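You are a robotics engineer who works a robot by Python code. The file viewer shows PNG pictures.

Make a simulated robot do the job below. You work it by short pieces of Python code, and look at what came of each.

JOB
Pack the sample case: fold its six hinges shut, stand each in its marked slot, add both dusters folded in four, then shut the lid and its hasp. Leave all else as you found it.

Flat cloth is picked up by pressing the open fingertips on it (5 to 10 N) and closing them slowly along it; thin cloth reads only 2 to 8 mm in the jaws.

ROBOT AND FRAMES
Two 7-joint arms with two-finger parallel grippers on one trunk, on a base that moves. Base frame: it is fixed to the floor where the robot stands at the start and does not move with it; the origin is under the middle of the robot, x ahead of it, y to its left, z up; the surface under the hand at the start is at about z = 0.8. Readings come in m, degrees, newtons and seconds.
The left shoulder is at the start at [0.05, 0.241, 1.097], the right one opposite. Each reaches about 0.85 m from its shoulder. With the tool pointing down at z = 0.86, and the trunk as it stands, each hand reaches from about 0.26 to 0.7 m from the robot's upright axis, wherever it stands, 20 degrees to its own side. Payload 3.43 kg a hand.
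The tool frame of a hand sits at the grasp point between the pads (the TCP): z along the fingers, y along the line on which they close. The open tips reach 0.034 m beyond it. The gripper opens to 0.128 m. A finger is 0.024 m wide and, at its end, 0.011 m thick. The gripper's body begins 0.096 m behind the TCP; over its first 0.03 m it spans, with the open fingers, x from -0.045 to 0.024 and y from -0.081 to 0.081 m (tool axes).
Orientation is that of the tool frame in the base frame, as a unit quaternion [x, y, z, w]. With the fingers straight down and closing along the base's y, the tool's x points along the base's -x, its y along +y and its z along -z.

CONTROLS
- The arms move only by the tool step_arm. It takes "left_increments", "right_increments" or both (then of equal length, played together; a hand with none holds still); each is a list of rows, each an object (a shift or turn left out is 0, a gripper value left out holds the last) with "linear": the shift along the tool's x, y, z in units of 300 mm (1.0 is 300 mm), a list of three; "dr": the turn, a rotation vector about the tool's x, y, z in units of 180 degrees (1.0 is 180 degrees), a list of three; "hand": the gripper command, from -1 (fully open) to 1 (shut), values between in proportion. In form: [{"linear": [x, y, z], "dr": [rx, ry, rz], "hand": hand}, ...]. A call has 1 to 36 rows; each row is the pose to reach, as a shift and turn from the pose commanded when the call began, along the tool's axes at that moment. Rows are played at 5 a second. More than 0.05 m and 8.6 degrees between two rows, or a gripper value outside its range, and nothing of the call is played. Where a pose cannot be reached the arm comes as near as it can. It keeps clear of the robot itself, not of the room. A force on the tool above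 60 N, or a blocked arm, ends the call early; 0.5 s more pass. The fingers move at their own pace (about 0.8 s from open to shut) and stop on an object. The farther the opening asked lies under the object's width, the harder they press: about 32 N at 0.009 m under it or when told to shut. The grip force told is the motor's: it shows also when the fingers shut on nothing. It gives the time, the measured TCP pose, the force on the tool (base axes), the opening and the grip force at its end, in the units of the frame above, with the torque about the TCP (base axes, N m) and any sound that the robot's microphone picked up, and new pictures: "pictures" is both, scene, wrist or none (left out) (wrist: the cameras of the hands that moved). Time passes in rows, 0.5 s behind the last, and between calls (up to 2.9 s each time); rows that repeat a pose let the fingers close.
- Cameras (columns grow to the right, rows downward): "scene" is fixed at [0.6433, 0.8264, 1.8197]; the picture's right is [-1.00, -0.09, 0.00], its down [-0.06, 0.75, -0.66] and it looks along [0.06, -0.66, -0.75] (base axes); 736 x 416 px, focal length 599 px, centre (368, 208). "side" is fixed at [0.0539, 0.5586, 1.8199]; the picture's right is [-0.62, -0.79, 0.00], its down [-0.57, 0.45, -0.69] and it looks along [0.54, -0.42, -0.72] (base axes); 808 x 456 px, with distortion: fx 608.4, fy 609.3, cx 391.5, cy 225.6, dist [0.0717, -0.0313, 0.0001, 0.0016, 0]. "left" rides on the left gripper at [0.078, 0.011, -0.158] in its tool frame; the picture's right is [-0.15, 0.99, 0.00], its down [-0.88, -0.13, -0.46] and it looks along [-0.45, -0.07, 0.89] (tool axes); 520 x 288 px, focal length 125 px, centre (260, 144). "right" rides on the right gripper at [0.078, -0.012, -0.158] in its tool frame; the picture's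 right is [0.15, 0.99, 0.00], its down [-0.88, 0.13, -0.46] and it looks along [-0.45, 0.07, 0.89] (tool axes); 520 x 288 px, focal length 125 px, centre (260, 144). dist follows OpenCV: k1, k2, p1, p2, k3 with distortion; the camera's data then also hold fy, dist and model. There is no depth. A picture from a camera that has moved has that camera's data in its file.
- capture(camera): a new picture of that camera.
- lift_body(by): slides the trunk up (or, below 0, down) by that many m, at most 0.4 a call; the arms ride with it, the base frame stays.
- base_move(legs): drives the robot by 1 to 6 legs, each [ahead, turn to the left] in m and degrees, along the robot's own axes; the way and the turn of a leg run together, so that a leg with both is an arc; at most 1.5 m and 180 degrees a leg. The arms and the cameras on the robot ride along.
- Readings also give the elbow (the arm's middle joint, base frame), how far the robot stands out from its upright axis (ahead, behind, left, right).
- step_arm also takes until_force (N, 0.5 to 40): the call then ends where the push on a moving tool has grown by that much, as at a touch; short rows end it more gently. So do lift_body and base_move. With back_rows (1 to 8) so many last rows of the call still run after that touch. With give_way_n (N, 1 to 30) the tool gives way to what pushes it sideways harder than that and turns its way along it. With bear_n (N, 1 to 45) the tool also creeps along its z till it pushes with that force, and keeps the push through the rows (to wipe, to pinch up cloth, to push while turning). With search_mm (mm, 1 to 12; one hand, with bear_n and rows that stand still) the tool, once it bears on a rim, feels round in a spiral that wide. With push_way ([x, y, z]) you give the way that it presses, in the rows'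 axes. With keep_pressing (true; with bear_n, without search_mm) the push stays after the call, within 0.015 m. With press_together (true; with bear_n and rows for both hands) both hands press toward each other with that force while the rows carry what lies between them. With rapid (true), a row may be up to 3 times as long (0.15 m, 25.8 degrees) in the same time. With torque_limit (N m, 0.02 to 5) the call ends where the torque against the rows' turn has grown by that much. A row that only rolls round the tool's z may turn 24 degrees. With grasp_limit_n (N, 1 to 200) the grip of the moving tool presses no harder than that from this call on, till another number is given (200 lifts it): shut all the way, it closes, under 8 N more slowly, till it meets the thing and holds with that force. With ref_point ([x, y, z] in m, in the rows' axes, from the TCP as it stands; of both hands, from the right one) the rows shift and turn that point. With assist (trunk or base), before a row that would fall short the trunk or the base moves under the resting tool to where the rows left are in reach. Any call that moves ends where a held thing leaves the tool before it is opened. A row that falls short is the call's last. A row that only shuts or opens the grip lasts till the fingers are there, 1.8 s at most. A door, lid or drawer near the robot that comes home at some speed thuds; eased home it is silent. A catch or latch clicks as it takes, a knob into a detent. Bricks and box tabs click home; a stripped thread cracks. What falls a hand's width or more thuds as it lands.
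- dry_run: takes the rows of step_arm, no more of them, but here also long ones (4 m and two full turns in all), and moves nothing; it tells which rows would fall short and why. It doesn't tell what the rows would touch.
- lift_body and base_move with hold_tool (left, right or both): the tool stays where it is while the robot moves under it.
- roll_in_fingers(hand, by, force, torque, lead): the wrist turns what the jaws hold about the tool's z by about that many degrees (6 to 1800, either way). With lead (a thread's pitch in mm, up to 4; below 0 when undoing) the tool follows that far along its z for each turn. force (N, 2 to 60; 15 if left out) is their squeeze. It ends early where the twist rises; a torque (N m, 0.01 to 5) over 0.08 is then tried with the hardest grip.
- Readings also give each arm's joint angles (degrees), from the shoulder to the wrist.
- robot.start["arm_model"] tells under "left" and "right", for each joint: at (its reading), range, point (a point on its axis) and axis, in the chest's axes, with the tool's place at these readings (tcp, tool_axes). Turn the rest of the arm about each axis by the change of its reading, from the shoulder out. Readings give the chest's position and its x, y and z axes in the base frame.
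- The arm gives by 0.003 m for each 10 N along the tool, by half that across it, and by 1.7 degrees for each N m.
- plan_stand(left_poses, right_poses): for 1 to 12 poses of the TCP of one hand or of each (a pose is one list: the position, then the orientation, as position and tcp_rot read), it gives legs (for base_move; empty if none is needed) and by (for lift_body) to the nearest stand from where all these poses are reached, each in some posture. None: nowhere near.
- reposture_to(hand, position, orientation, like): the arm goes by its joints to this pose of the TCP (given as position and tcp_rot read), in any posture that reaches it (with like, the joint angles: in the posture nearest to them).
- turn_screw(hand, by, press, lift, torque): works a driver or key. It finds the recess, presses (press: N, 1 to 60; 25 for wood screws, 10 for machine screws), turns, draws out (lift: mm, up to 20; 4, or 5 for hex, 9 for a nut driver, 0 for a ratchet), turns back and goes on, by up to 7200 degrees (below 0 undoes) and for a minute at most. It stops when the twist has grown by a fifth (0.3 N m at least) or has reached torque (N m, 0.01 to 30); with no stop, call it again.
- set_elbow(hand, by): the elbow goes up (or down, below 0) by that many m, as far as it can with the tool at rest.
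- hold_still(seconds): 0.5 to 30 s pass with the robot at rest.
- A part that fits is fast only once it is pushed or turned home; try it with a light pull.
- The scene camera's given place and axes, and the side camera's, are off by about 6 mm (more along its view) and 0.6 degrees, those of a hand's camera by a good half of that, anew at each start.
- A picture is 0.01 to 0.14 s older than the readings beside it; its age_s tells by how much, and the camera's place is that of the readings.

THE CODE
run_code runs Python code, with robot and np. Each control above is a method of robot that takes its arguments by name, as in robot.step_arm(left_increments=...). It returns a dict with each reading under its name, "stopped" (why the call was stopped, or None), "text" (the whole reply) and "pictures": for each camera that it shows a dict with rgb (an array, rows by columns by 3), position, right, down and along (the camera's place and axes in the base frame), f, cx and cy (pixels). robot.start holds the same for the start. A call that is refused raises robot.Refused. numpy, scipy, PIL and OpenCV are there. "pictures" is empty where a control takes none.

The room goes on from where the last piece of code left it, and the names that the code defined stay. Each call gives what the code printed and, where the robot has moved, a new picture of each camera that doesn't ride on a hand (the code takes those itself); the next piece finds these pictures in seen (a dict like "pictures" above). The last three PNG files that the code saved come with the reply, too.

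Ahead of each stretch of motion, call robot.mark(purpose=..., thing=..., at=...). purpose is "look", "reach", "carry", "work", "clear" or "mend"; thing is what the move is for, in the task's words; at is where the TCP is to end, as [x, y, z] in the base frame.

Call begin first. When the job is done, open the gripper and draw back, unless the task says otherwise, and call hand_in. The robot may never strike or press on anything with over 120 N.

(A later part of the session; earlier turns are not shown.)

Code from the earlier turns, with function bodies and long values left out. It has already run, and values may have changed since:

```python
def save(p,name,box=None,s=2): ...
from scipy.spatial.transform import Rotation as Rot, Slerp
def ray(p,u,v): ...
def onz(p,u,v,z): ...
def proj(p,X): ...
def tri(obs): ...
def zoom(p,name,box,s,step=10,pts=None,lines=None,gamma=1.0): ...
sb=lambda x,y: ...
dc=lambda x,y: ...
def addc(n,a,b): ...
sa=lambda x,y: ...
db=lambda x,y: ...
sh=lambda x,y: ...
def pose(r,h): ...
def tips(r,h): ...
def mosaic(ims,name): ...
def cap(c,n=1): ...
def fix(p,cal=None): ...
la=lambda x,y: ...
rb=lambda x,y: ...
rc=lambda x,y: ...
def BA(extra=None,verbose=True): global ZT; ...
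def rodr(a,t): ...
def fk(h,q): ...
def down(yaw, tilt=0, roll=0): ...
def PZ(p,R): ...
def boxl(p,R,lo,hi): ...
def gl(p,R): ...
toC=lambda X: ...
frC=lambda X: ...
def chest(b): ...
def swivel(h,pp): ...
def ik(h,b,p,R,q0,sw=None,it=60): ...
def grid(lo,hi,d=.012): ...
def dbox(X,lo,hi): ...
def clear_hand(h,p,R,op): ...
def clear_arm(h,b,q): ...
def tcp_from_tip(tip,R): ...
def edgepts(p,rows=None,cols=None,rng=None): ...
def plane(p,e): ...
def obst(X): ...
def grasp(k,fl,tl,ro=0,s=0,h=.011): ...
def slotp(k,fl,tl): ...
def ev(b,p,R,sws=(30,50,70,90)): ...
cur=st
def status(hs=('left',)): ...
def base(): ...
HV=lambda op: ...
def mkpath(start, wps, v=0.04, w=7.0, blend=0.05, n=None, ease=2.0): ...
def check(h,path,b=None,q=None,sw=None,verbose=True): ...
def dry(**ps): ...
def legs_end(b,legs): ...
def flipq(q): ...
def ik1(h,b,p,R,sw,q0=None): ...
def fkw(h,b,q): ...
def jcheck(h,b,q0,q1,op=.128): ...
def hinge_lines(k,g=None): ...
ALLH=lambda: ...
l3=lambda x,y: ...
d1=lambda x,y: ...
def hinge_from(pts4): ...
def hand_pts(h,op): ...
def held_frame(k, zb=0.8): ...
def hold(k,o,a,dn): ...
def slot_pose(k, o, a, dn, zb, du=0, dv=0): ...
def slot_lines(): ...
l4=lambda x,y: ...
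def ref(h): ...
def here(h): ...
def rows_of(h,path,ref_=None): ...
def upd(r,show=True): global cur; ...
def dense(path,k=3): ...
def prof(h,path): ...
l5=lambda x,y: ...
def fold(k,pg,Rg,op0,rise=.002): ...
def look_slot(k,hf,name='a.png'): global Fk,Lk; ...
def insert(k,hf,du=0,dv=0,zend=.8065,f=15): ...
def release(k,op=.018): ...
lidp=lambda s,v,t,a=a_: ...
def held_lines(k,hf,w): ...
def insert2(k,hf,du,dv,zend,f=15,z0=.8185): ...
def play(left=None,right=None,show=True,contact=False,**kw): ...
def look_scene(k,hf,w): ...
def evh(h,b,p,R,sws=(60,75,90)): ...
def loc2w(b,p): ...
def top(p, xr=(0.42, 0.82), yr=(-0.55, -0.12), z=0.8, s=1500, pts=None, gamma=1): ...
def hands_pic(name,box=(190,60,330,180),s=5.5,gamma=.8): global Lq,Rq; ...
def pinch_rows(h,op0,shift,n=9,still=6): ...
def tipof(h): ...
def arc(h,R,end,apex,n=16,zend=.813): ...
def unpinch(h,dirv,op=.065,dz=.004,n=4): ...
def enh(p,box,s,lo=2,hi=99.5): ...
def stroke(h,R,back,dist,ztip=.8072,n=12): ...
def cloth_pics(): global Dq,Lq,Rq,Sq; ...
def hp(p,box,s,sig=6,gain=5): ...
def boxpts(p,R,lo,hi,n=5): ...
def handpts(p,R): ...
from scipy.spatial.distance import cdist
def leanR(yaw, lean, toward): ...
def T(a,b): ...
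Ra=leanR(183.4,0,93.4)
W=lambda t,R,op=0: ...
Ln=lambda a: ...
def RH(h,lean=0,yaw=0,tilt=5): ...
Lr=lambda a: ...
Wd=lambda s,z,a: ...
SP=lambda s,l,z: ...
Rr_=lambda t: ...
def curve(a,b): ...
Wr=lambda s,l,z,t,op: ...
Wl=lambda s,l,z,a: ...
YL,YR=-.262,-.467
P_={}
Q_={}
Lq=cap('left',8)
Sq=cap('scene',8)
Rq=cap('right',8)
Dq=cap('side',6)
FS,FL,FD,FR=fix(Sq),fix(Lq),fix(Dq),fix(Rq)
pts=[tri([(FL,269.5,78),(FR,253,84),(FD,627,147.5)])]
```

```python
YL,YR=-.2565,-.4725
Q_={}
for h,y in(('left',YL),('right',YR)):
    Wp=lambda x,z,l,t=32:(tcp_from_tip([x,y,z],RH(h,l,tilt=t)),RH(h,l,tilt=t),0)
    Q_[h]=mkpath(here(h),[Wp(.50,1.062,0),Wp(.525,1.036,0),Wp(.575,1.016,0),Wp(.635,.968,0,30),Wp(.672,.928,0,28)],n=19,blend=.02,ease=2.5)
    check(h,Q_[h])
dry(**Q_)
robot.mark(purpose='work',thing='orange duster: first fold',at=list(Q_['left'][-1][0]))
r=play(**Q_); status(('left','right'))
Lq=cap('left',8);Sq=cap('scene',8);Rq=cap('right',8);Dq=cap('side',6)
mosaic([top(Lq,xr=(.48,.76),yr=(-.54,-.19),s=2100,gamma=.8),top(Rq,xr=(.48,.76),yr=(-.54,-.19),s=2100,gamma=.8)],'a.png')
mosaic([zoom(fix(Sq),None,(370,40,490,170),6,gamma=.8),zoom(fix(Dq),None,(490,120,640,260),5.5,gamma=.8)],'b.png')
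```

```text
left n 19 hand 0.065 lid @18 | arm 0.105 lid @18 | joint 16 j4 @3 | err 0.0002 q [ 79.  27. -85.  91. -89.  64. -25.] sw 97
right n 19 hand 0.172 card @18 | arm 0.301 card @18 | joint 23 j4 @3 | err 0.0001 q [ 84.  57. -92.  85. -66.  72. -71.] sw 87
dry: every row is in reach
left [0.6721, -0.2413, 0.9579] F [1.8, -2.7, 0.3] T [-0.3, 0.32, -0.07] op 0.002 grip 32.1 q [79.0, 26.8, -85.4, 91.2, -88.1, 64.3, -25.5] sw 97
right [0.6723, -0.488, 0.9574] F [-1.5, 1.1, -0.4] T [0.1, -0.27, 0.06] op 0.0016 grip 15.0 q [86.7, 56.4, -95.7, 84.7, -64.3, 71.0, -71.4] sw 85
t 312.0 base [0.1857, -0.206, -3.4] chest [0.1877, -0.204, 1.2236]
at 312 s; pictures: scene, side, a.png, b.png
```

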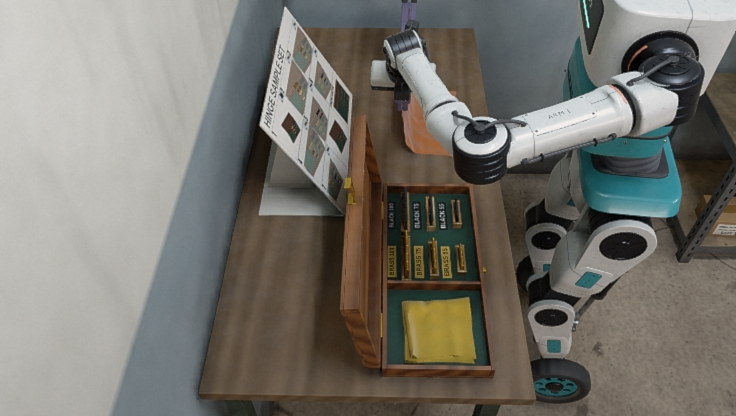

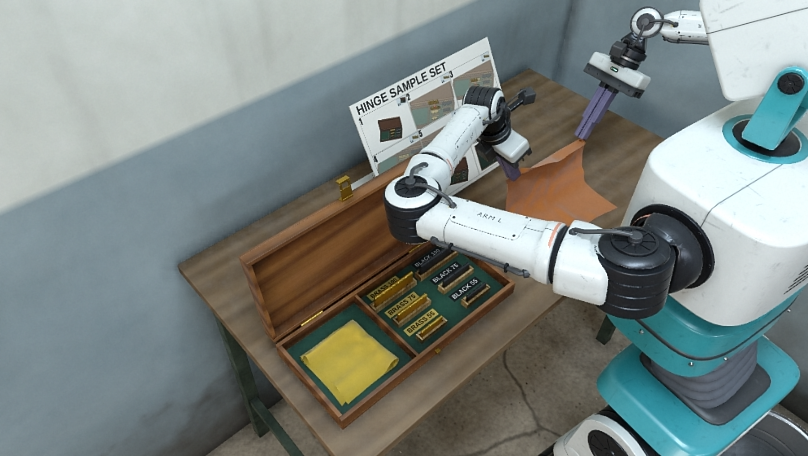

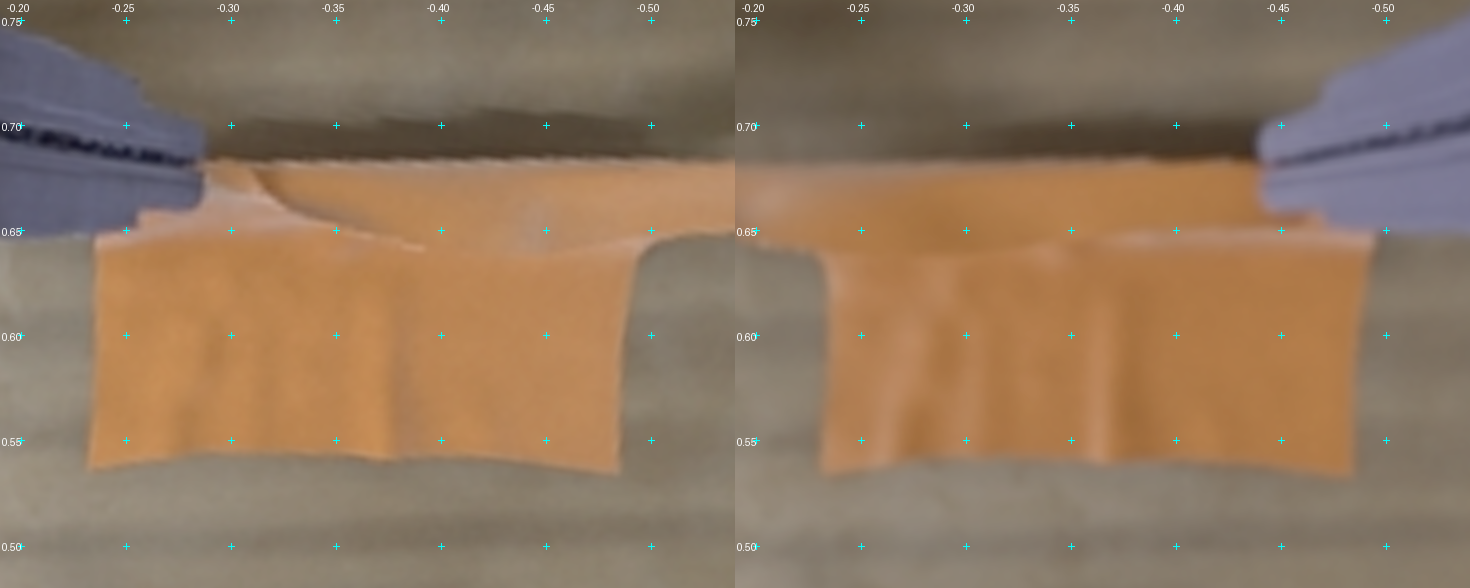

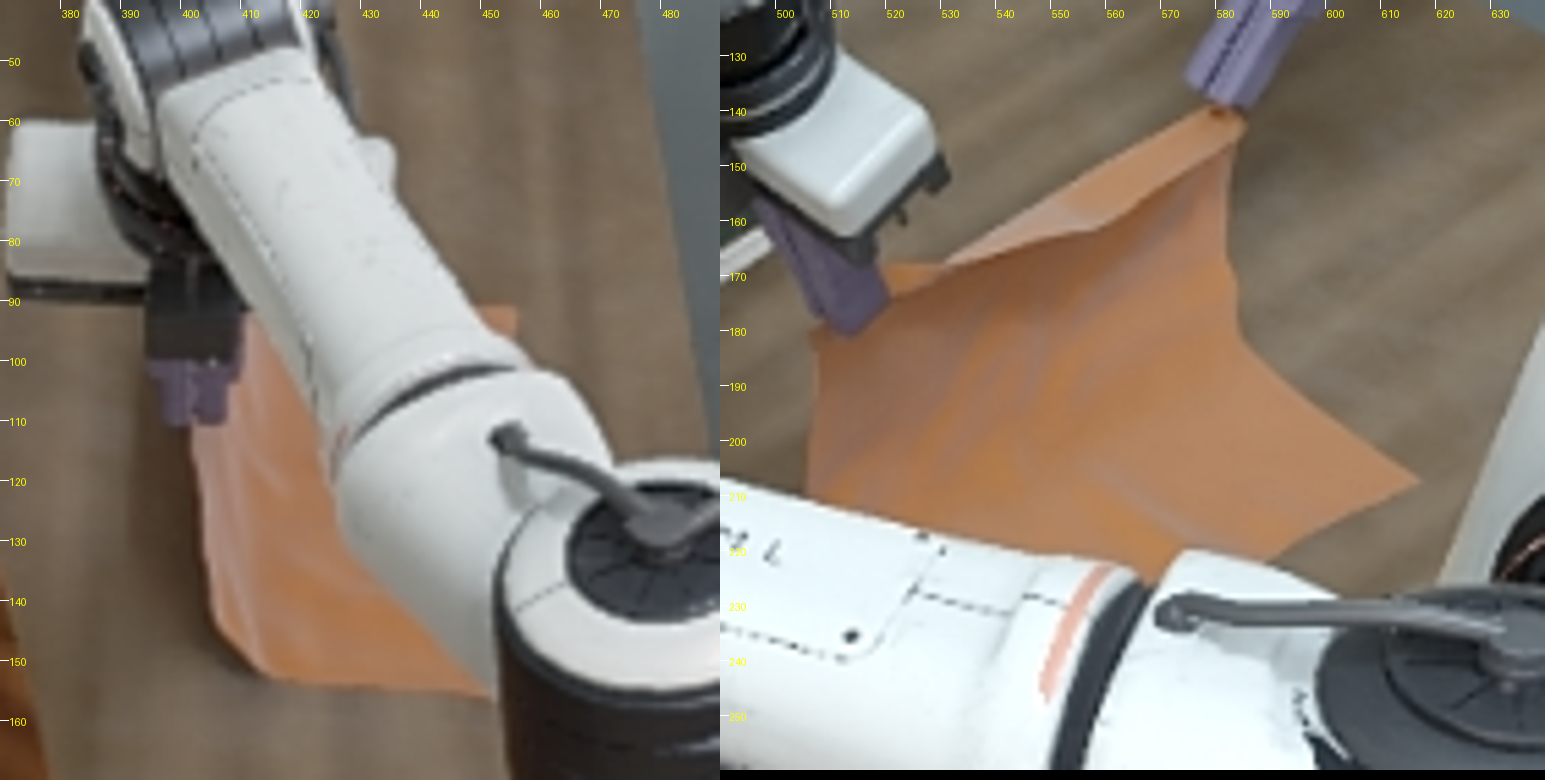

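```python
Q_={}
for h,y0,y1,xe in(('left',YL,-.258,.553),('right',YR,-.4745,.545)):
    Wp=lambda x,y,z,l,t:(tcp_from_tip([x,y,z],RH(h,l,tilt=t)),RH(h,l,tilt=t),0)
    Q_[h]=mkpath(here(h),[Wp(.645,y0,.917,3,27),Wp(.593,y1,.877,10,24),Wp(xe,y1,.826,18,22)],n=13,blend=.025,ease=2.5)
    check(h,Q_[h])
dry(**Q_)
robot.mark(purpose='work',thing='orange duster: first fold',at=list(Q_['left'][-1][0]))
r=play(**Q_); status(('left','right'))
Lq=cap('left',8);Sq=cap('scene',8);Rq=cap('right',8);Dq=cap('side',6)
mosaic([top(Lq,xr=(.48,.72),yr=(-.54,-.19),s=2100,gamma=.8),top(Rq,xr=(.48,.72),yr=(-.54,-.19),s=2100,gamma=.8)],'a.png')
mosaic([zoom(fix(Sq),None,(385,60,485,170),7,gamma=.8),enh(Lq,(190,0,330,160),4.8)],'b.png')
```

```text
left n 13 hand 0.067 lid @0 | arm 0.106 lid @0 | joint 22 j5 @12 | err 0.0001 q [  68.   26. -102.  121. -142.   65.   16.] sw 97
right n 13 hand 0.174 card @0 | arm 0.303 card @0 | joint 19 j4 @12 | err 0.0001 q [  74.   81. -108.  125. -107.   37.  -51.] sw 74
dry: every row is in reach
left [0.5434, -0.2457, 0.8562] F [2.5, -4.6, 1.5] T [0.19, 0.64, -0.09] op 0.002 grip 31.8 q [68.1, 26.0, -102.0, 121.0, -141.2, 65.3, 15.1] sw 97
right [0.5354, -0.4866, 0.8553] F [0.5, 3.2, -0.5] T [0.09, 0.17, 0.13] op 0.0016 grip 15.3 q [72.0, 81.0, -105.4, 124.3, -106.2, 37.1, -52.6] sw 75
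t 315.0 base [0.1857, -0.206, -3.4] chest [0.1876, -0.2038, 1.2237]
at 315 s; pictures: scene, side, a.png, b.png
```

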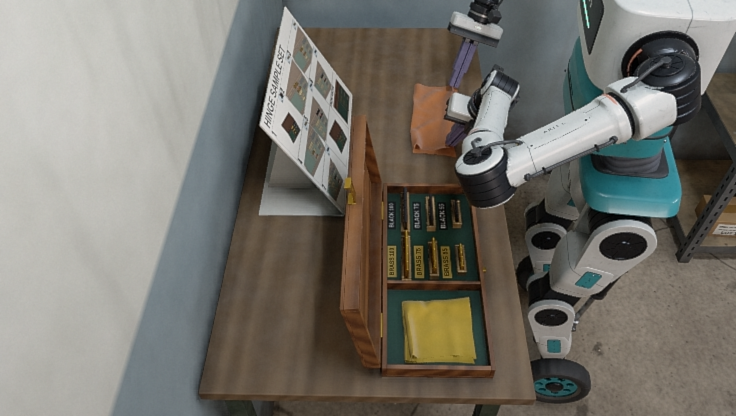

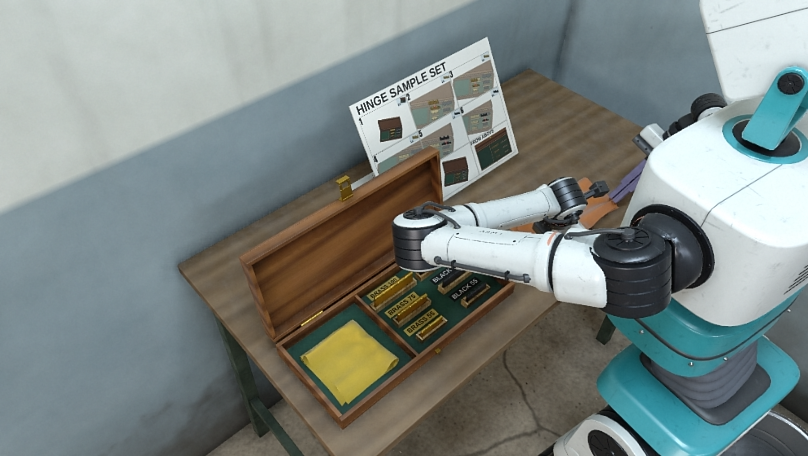

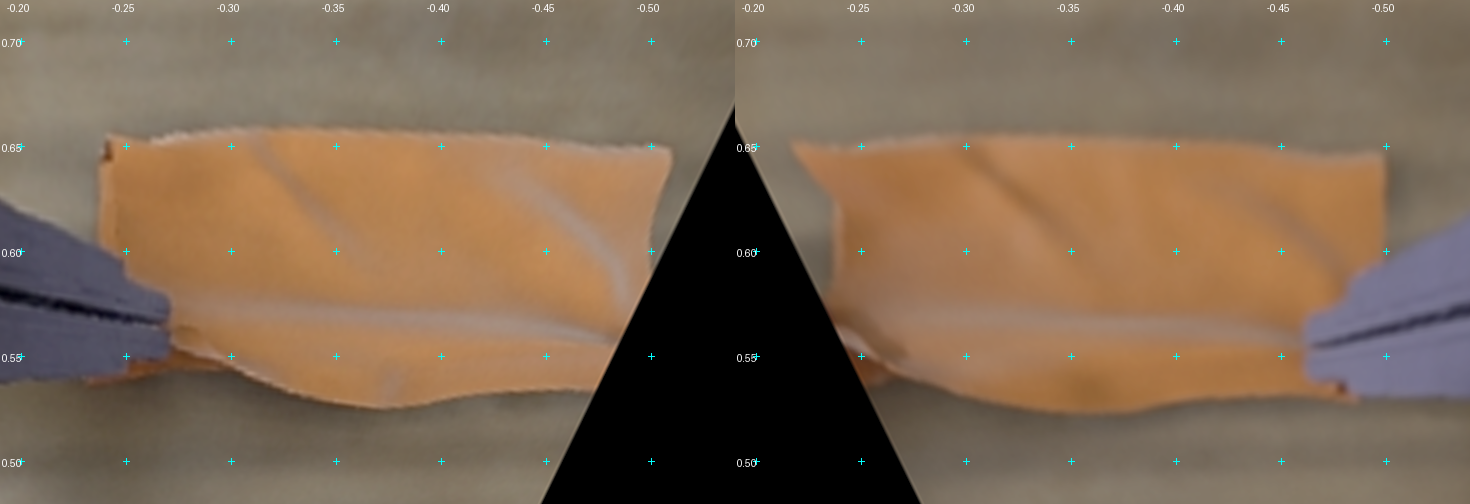

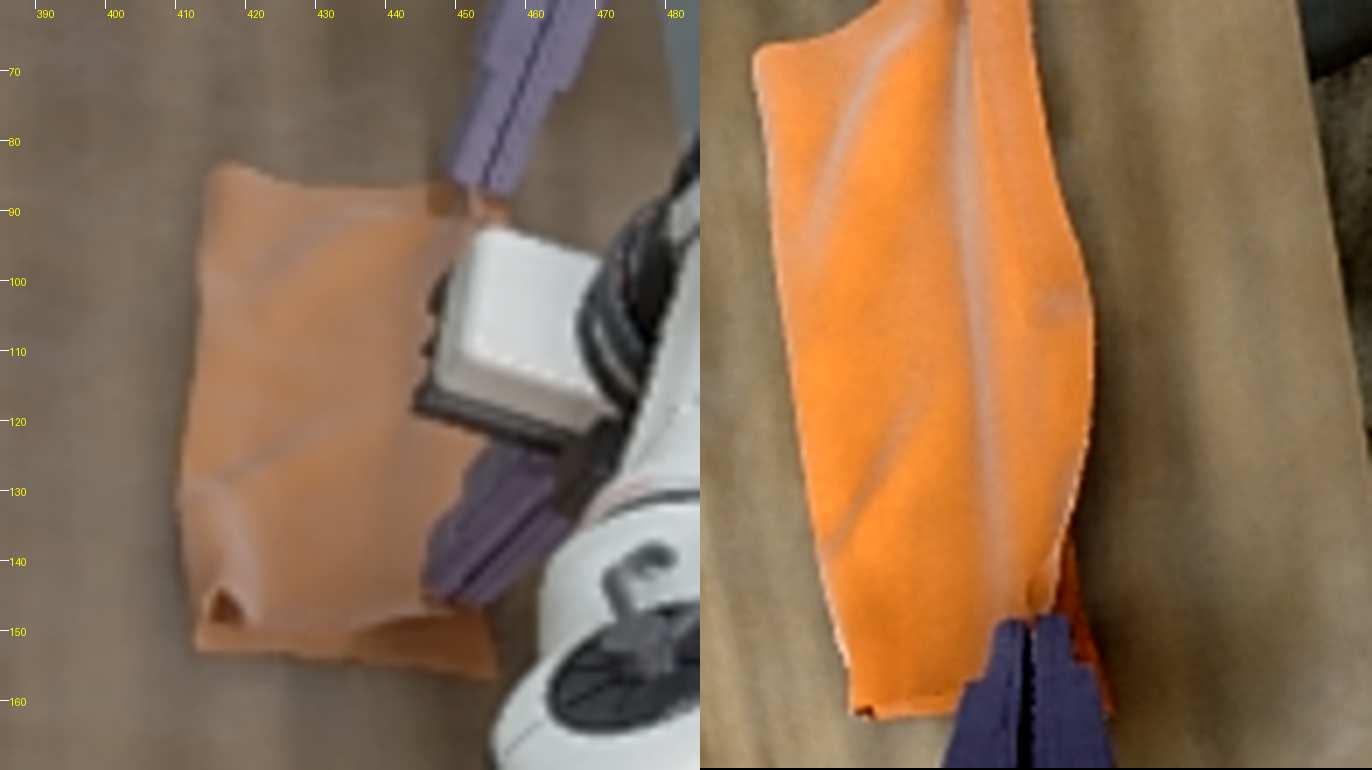

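```python
RY=down(180); c0=np.array([.595,-.364,.806])
P_={}
for h in('left','right'):
    p,R=ref(h); p1=p+[.002,.007,-.008]; ax=R.apply([0,0,1])
    P_[h]=mkpath((p,R,0),[(p1,R,0)],n=2,ease=0)+[(p1,R,.022)]*3
    if h=='left':
        P_[h]+=mkpath((p1,R,.022),[(p1-ax*.04,R,.022),(tcp_from_tip([.565,-.29,.875],down(130,5)),down(130,5),.045),(tcp_from_tip(c0+[0,0,.035],RY),RY,.062)],n=19,blend=.02,ease=2)
    else:
        P_[h]+=mkpath((p1,R,.022),[(p1-ax*.04,R,.022),(tcp_from_tip([.53,-.55,.89],down(-85,15)),down(-85,15),.03),(tcp_from_tip([.53,-.60,.91],down(-80,20)),down(-80,20),.04)],n=16,blend=.02,ease=2); P_[h]+=[P_[h][-1]]*3
    check(h,P_[h])
dry(**P_)
d=[round(cdist(handpts(a[0],a[1]),handpts(b[0],b[1])).min(),3) for a,b in zip(P_['left'],P_['right'])];print(min(d))
if min(d)>.025:
    robot.mark(purpose='reach',thing='orange duster (middle of the strip)',at=list(P_['left'][-1][0]))
    r=play(**P_); status(('left','right'))
    Lq=cap('left',8);Sq=cap('scene',8);Rq=cap('right',8)
    mosaic([top(Lq,xr=(.49,.70),yr=(-.53,-.19),s=3500,z=.802,gamma=.8)],'a.png')
    mosaic([zoom(fix(Sq),None,(395,70,475,170),7,gamma=.8),zoom(fix(Rq),None,(220,0,340,100),7,gamma=.8)],'b.png')
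```

```text
left n 24 hand 0.091 case @1 | arm 0.144 hasp @11 | joint 10 j2 @23 | err 0.0001 q [  68.  -13.  -83.   65. -115.   91.   79.] sw 112
right n 24 hand 0.241 card @2 | arm 0.391 card @1 | joint 17 j4 @8 | err 0.0002 q [ 85.  84. -96. 104. -73.  78. -87.] sw 84
dry: every row is in reach
0.128
left [0.5951, -0.3639, 0.8742] F [-0.2, -1.0, 2.0] T [0.15, 0.28, -0.01] op 0.0597 grip 0.1 q [67.8, -13.6, -83.2, 63.7, -114.6, 91.4, 79.3] sw 112
right [0.5329, -0.6118, 0.9416] F [-1.2, 0.4, -0.5] T [-0.24, -0.14, -0.15] op 0.0406 grip 0.0 q [82.1, 83.7, -92.5, 103.4, -73.0, 78.5, -87.3] sw 84
t 320.4 base [0.1857, -0.206, -3.4] chest [0.1876, -0.2039, 1.2239]
at 320 s; pictures: scene, side, a.png, b.png
```

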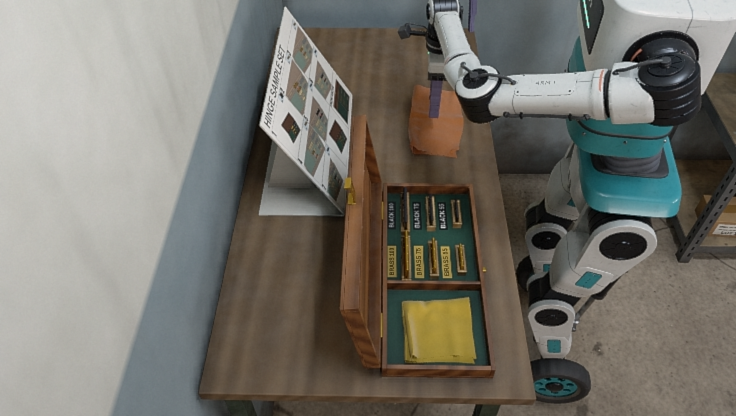

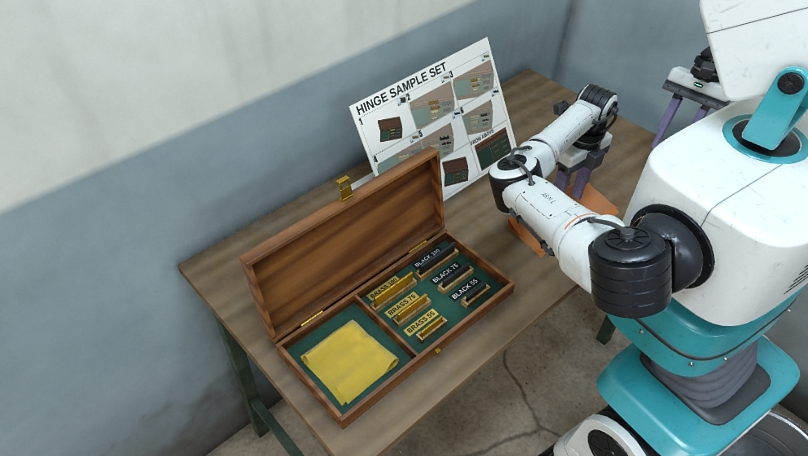

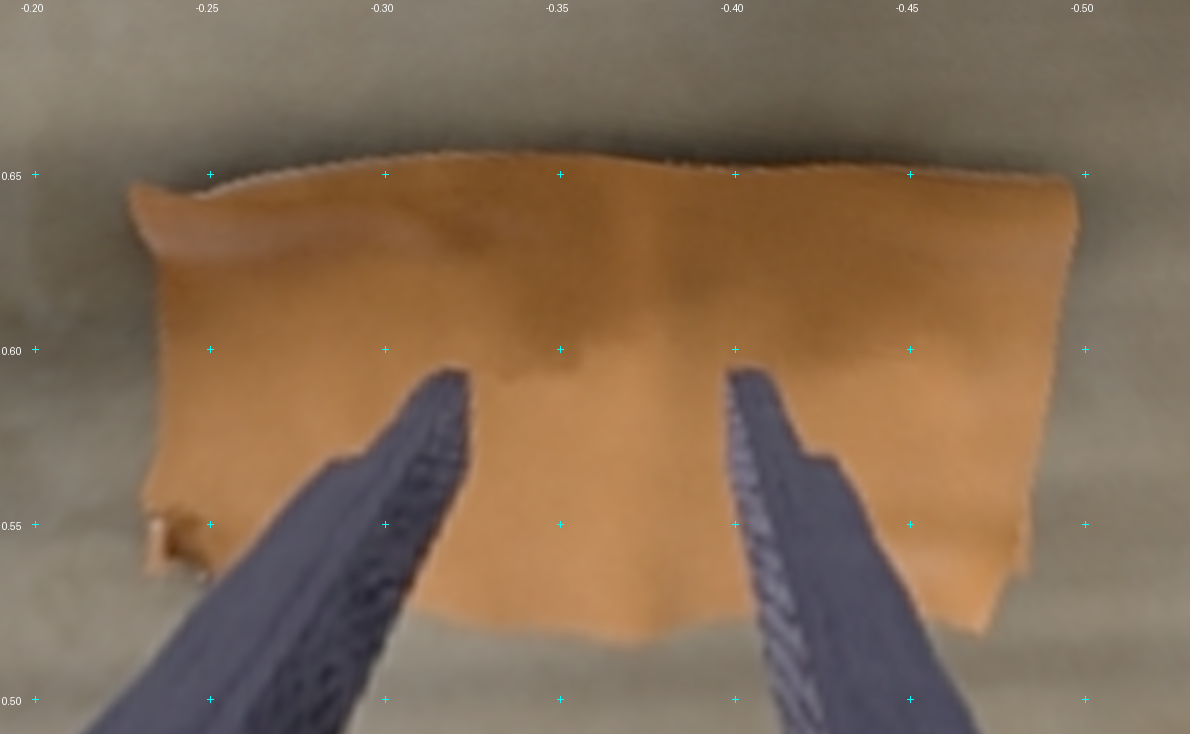

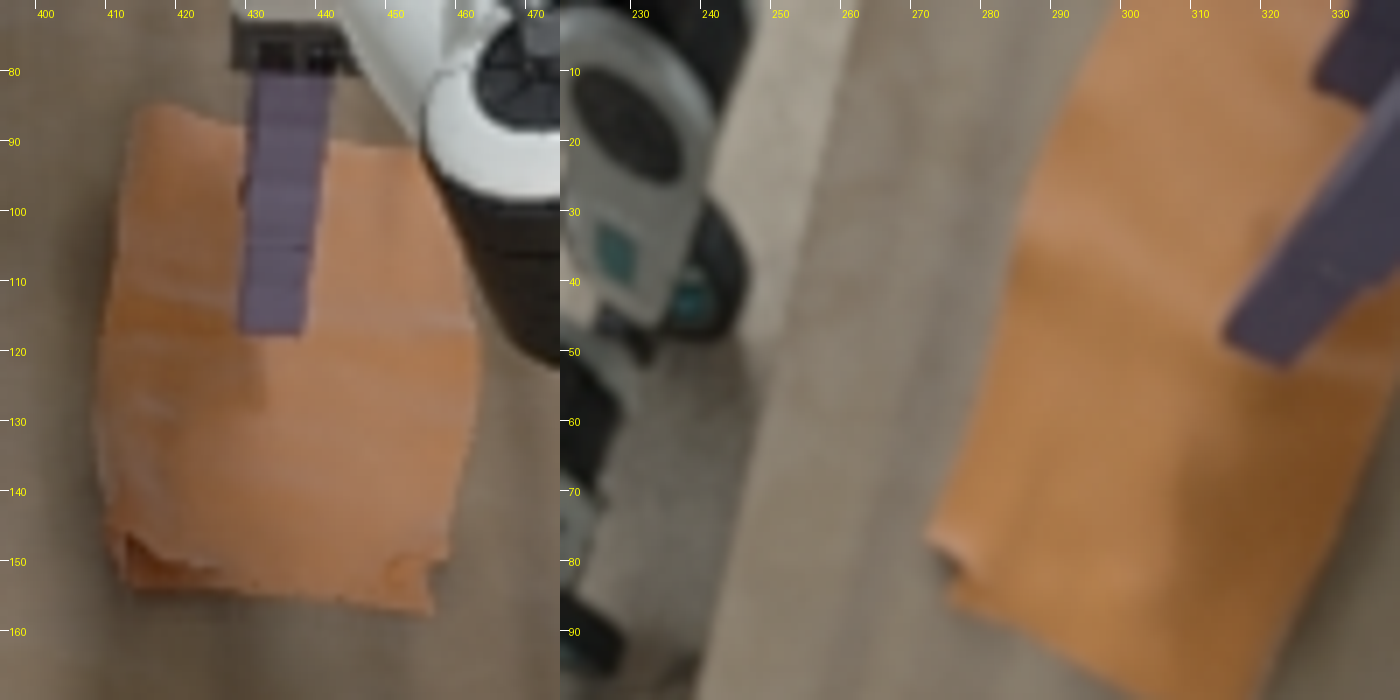

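```python
c0=np.array([.599,-.3645,.806]); RY=down(178)
pL=mkpath(here('left'),[(tcp_from_tip(c0,RY),RY,.064)],n=4,ease=1.5)
robot.mark(purpose='reach',thing='orange duster (middle of the strip)',at=list(pL[-1][0]))
r=play(left=pL,contact=True)
robot.mark(purpose='work',thing='orange duster: pinch up the second fold',at=list(pL[-1][0]-[0,0,.004]))
r=play(left=pinch_rows('left',.064,[0,0,0],n=11,still=4),bear_n=7,contact=True); status(('left',))
Lq=cap('left',8);Sq=cap('scene',8);Rq=cap('right',8)
mosaic([top(Lq,xr=(.49,.70),yr=(-.53,-.19),s=3000,z=.802,gamma=.8)],'a.png')
mosaic([zoom(fix(Sq),None,(395,70,475,170),7,gamma=.8),zoom(fix(Rq),None,(250,0,350,100),7,gamma=.8)],'b.png')
```

```text
left [0.5992, -0.3653, 0.8355] F [-0.8, -2.0, 7.3] T [0.16, 0.04, -0.2] op 0.0023 grip 29.6 q [64.9, -14.5, -86.0, 59.0, -116.3, 86.2, 74.8] sw 111
t 327.4 base [0.1856, -0.206, -3.4] chest [0.1872, -0.2038, 1.2239]
at 327 s; pictures: scene, side, a.png, b.png
```

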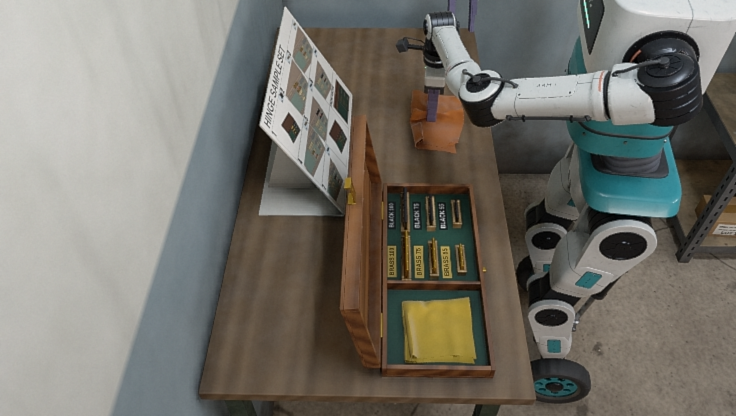

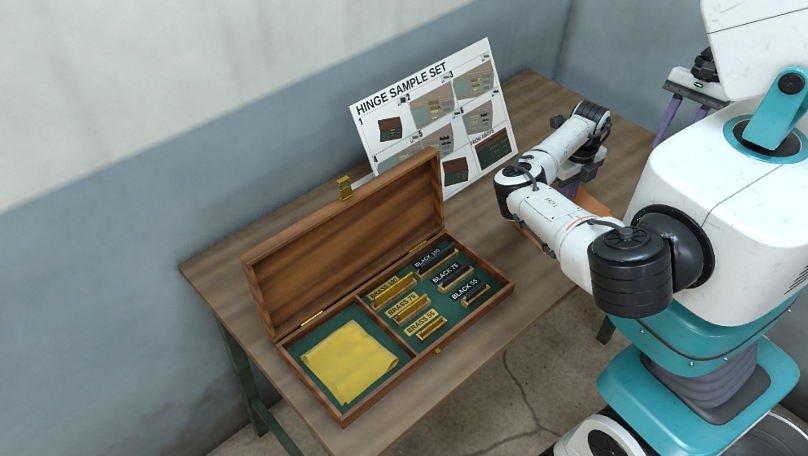

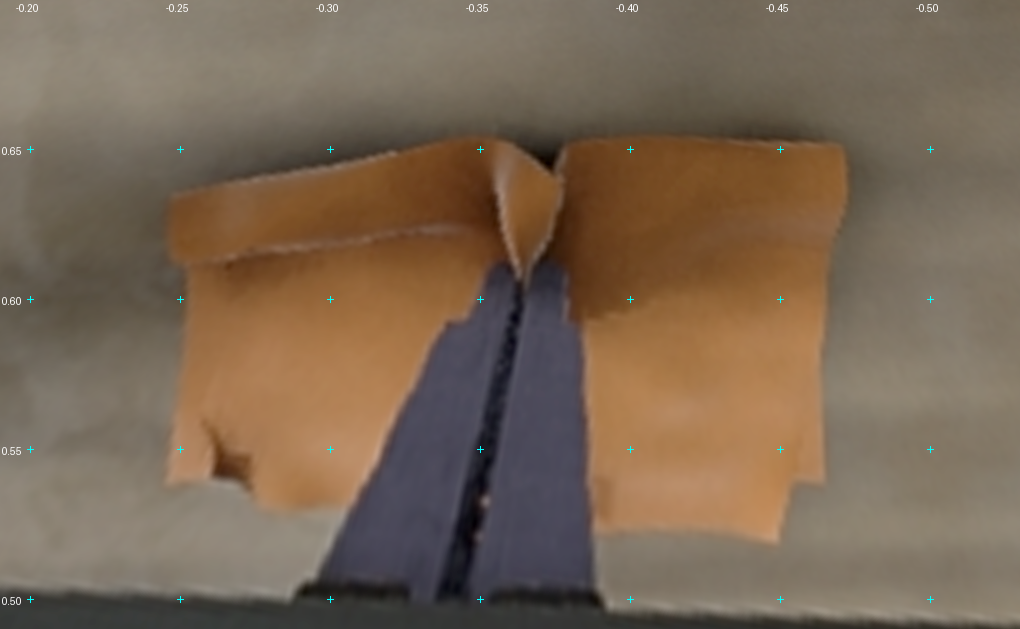

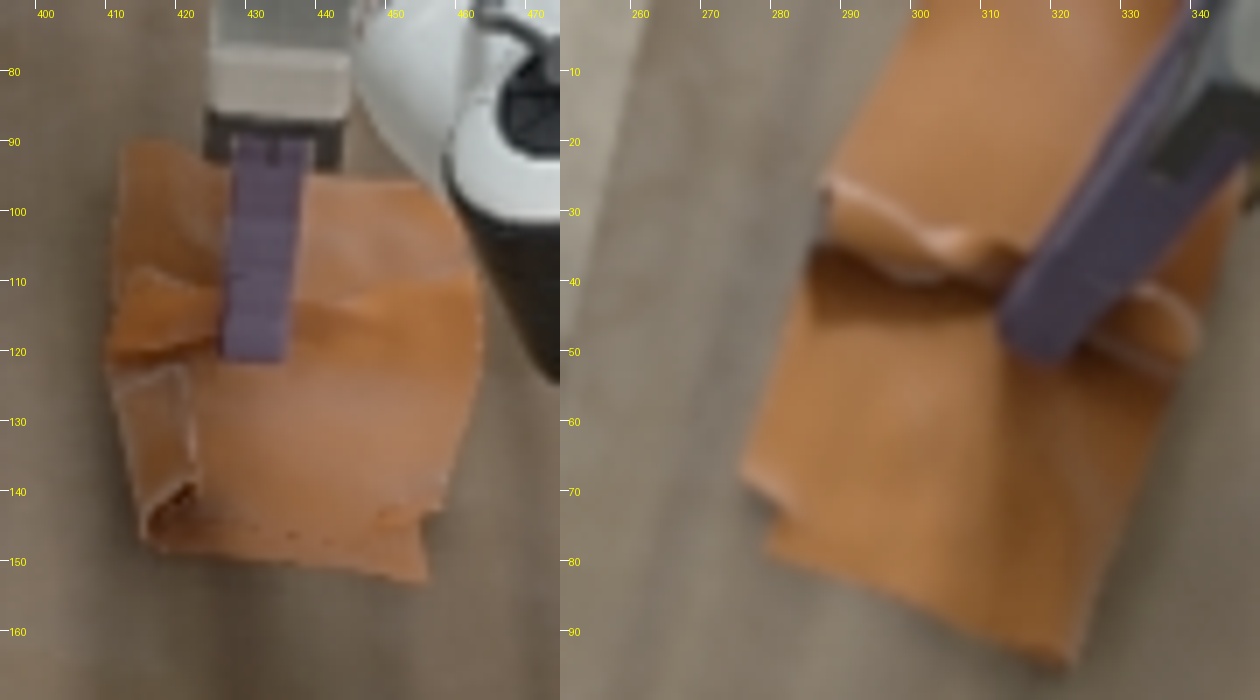

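```python
pl,Rl=pose(cur,'left')
pL=mkpath((pl,Rl,0),[(pl+[0,.003,.066],RY,0)],n=7,ease=2)
robot.mark(purpose='carry',thing='orange duster',at=list(frC([-.1,.08,.865])))
r=play(left=pL); status(('left',))
Lq=cap('left',8);Sq=cap('scene',8);Rq=cap('right',8)
mosaic([zoom(fix(Sq),None,(395,70,475,170),7,gamma=.7),zoom(fix(Rq),None,(265,0,365,100),7,gamma=.7)],'b.png')
mosaic([zoom(fix(Lq),None,(190,70,330,190),6,gamma=.8)],'a.png')
```

```text
left off target by [ 0.0009  0.0015 -0.0024] 0.3
left [0.6001, -0.3608, 0.8991] F [0.6, -1.7, 2.5] T [0.27, 0.15, -0.35] op 0.0023 grip 29.9 q [70.5, -12.6, -81.9, 65.5, -112.3, 93.2, 77.5] sw 111
t 329.3 base [0.1857, -0.206, -3.4] chest [0.1877, -0.2039, 1.2239]
at 329 s; pictures: scene, side, b.png, a.png
```

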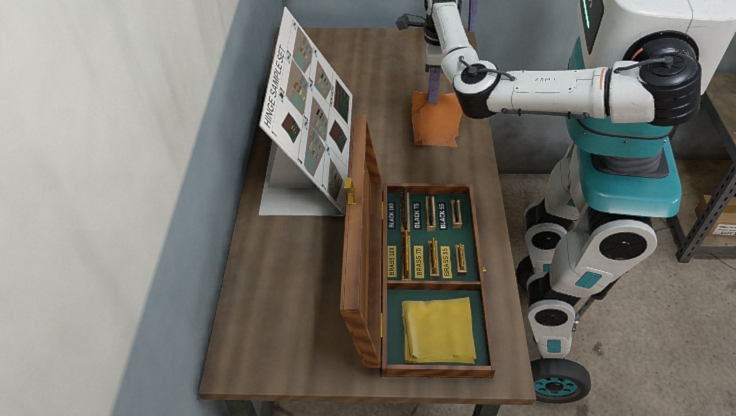

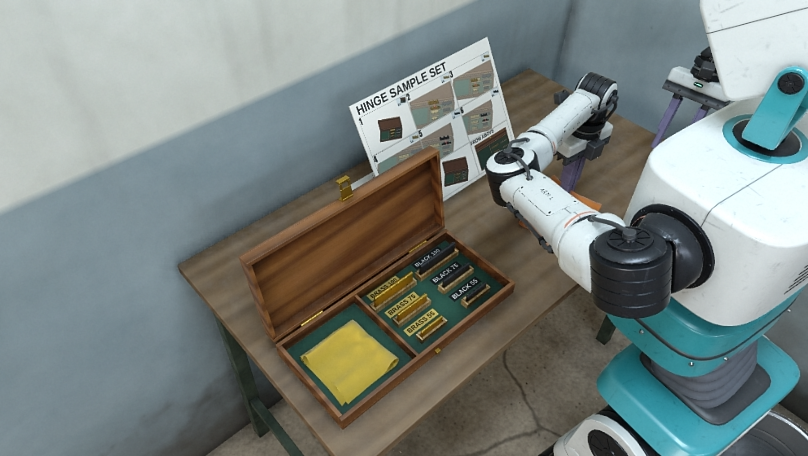

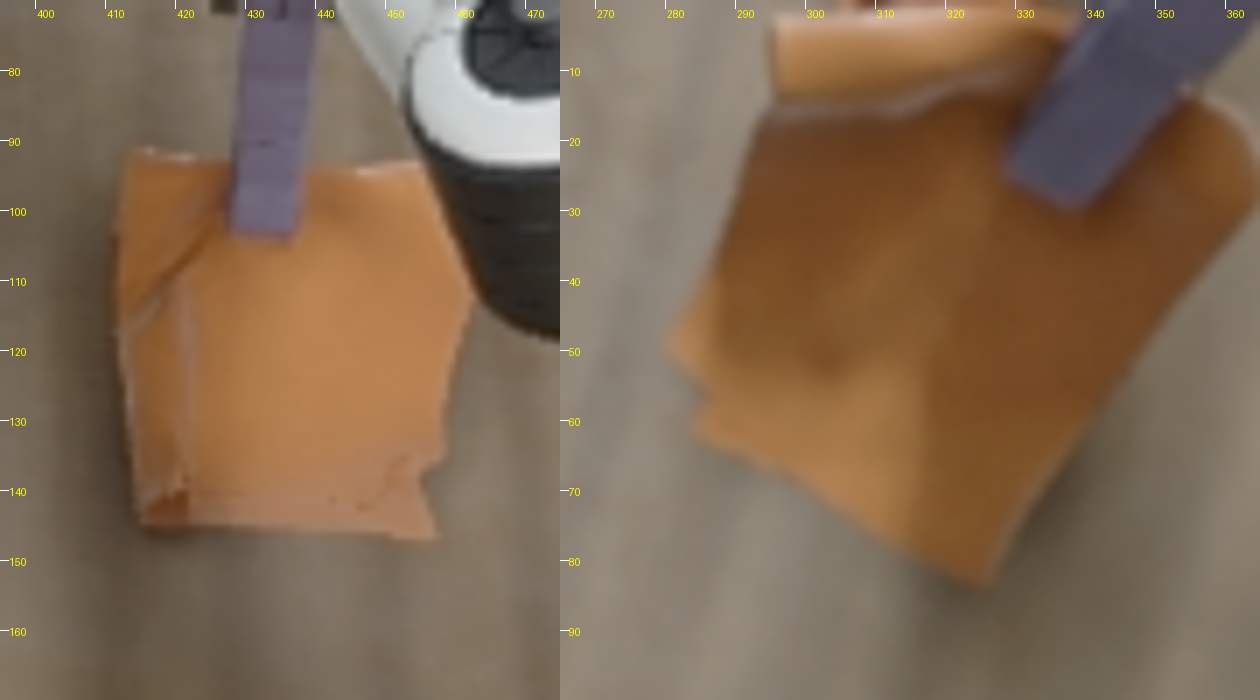

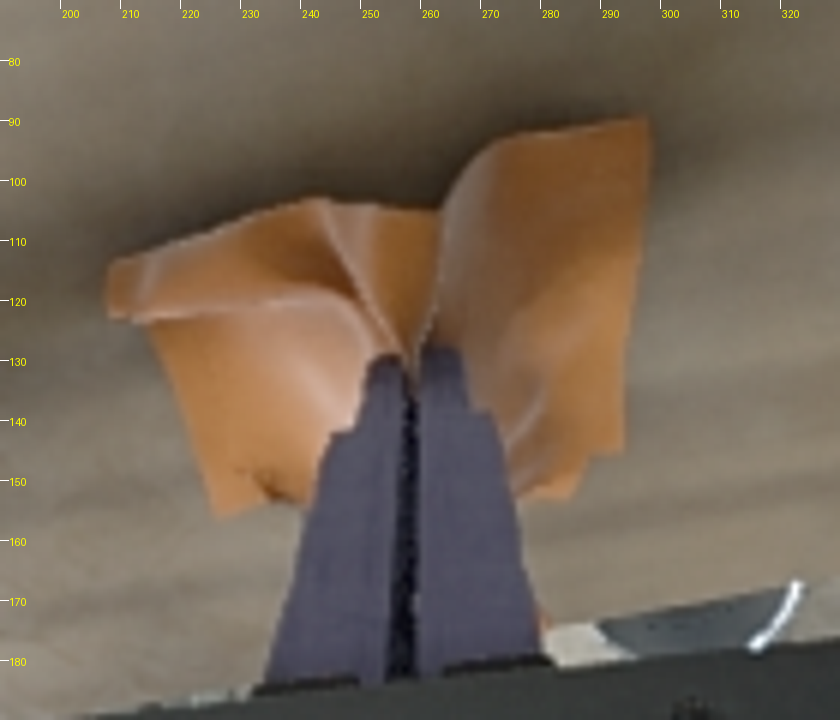

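```python
pl,Rl=pose(cur,'left')
pL=mkpath((pl,Rl,0),[(tcp_from_tip([.60,-.355,.94],RY),RY,0),(tcp_from_tip([.603,-.28,.985],down(181)),down(181),0)],v=.02,blend=.05,ease=3)
check('left',pL);dry(left=pL)
robot.mark(purpose='carry',thing='orange duster',at=list(frC([-.1,.08,.865])))
r=play(left=pL); status(('left',))
Lq=cap('left',8);Sq=cap('scene',8);Rq=cap('right',6)
mosaic([zoom(fix(Sq),None,(390,60,480,160),8,gamma=.75),zoom(fix(Lq),None,(215,80,305,180),8,gamma=.75)],'a.png')
```

```text
left n 12 hand 0.183 lid @11 | arm 0.169 lid @11 | joint 8 j6 @11 | err 0.0002 q [  79.    1.  -71.   86. -103.  107.   86.] sw 111
dry: every row is in reach
left [0.6022, -0.2799, 1.0184] F [0.2, -1.9, 2.3] T [0.21, 0.05, -0.08] op 0.0023 grip 29.8 q [86.4, 3.6, -80.3, 87.0, -94.3, 99.0, 87.1] sw 99
t 332.1 base [0.1857, -0.206, -3.4] chest [0.1878, -0.204, 1.224]
at 332 s; pictures: scene, side, a.png
```

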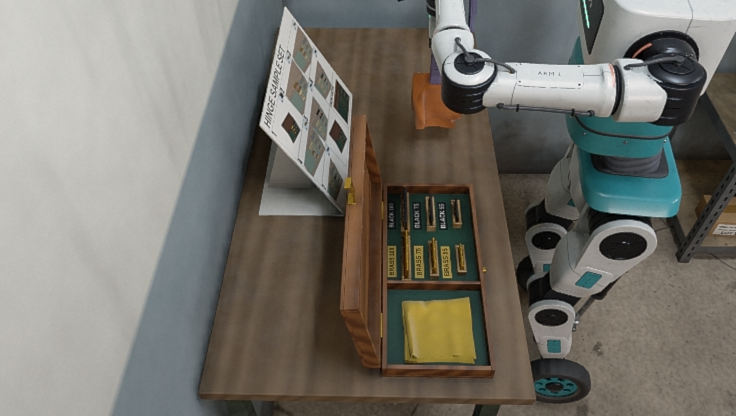

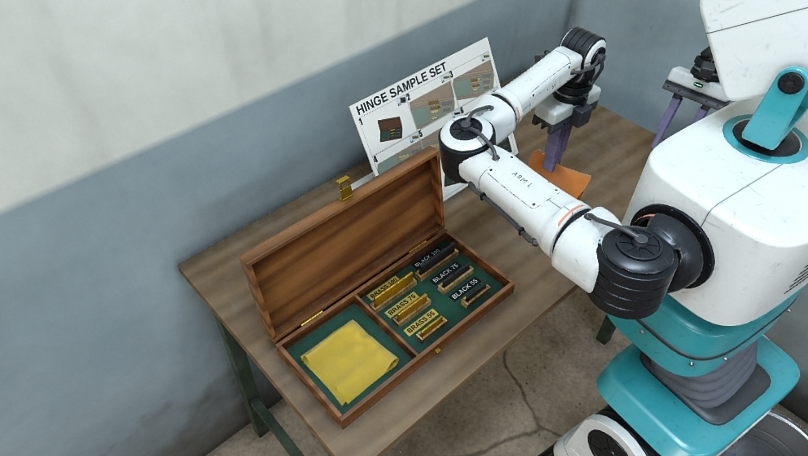

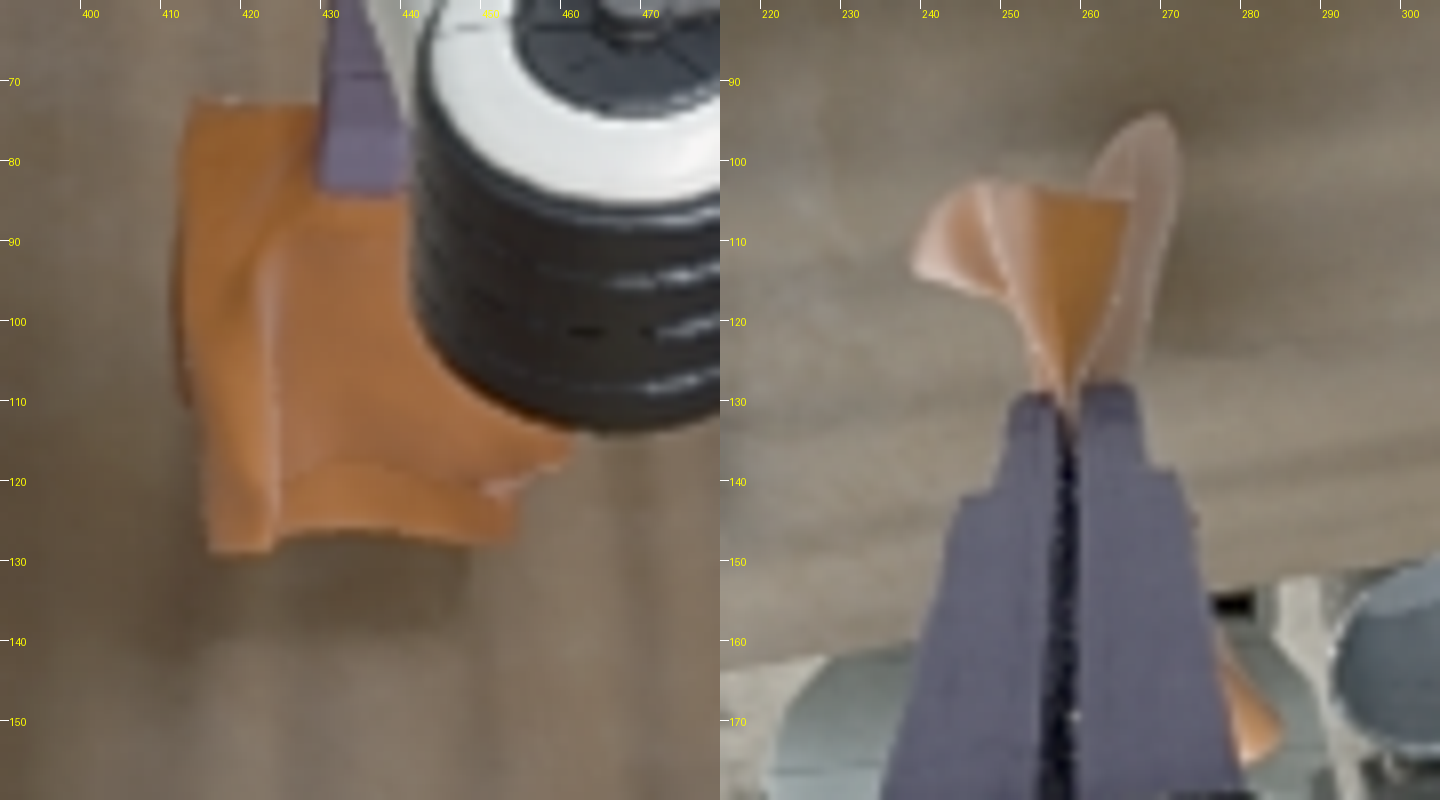

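```python
U=-.093
pL=mkpath(here('left'),[W([U,-.25,.988],Ra),W([U,.16,.988],Ra),W([U,.262,.968],Ln(10))],v=.03,blend=.06,ease=4)
check('left',pL);dry(left=pL)
robot.mark(purpose='carry',thing='orange duster',at=list(frC([U,.08,.865])))
r=play(left=pL); status(('left',))
Lq=cap('left',8);Sq=cap('scene',8);Dq=cap('side',6)
mosaic([zoom(fix(Sq),None,(380,290,520,416),5.5,gamma=.8),zoom(fix(Dq),None,(230,285,380,435),5.5,gamma=.8)],'a.png')
mosaic([zoom(fix(Lq),None,(200,60,360,190),7,gamma=.8)],'b.png')
```

```text
left n 26 hand 0.106 lid @23 | arm 0.164 hasp @4 | joint 14 j6 @7 | err 0.0002 q [  77.   91.  -75.   93. -100.   93.    9.] sw 91
dry: every row is in reach
left off target by [-0.0026  0.0002 -0.0017] 0.5
left [0.5792, 0.3739, 0.9998] F [0.1, -0.3, 1.7] T [0.06, -0.06, -0.05] op 0.0023 grip 29.7 q [70.9, 92.2, -70.1, 94.3, -99.0, 91.9, 8.9] sw 90
t 338.0 base [0.1856, -0.206, -3.4] chest [0.1876, -0.2039, 1.224]
at 339 s; pictures: scene, side, a.png, b.png
```

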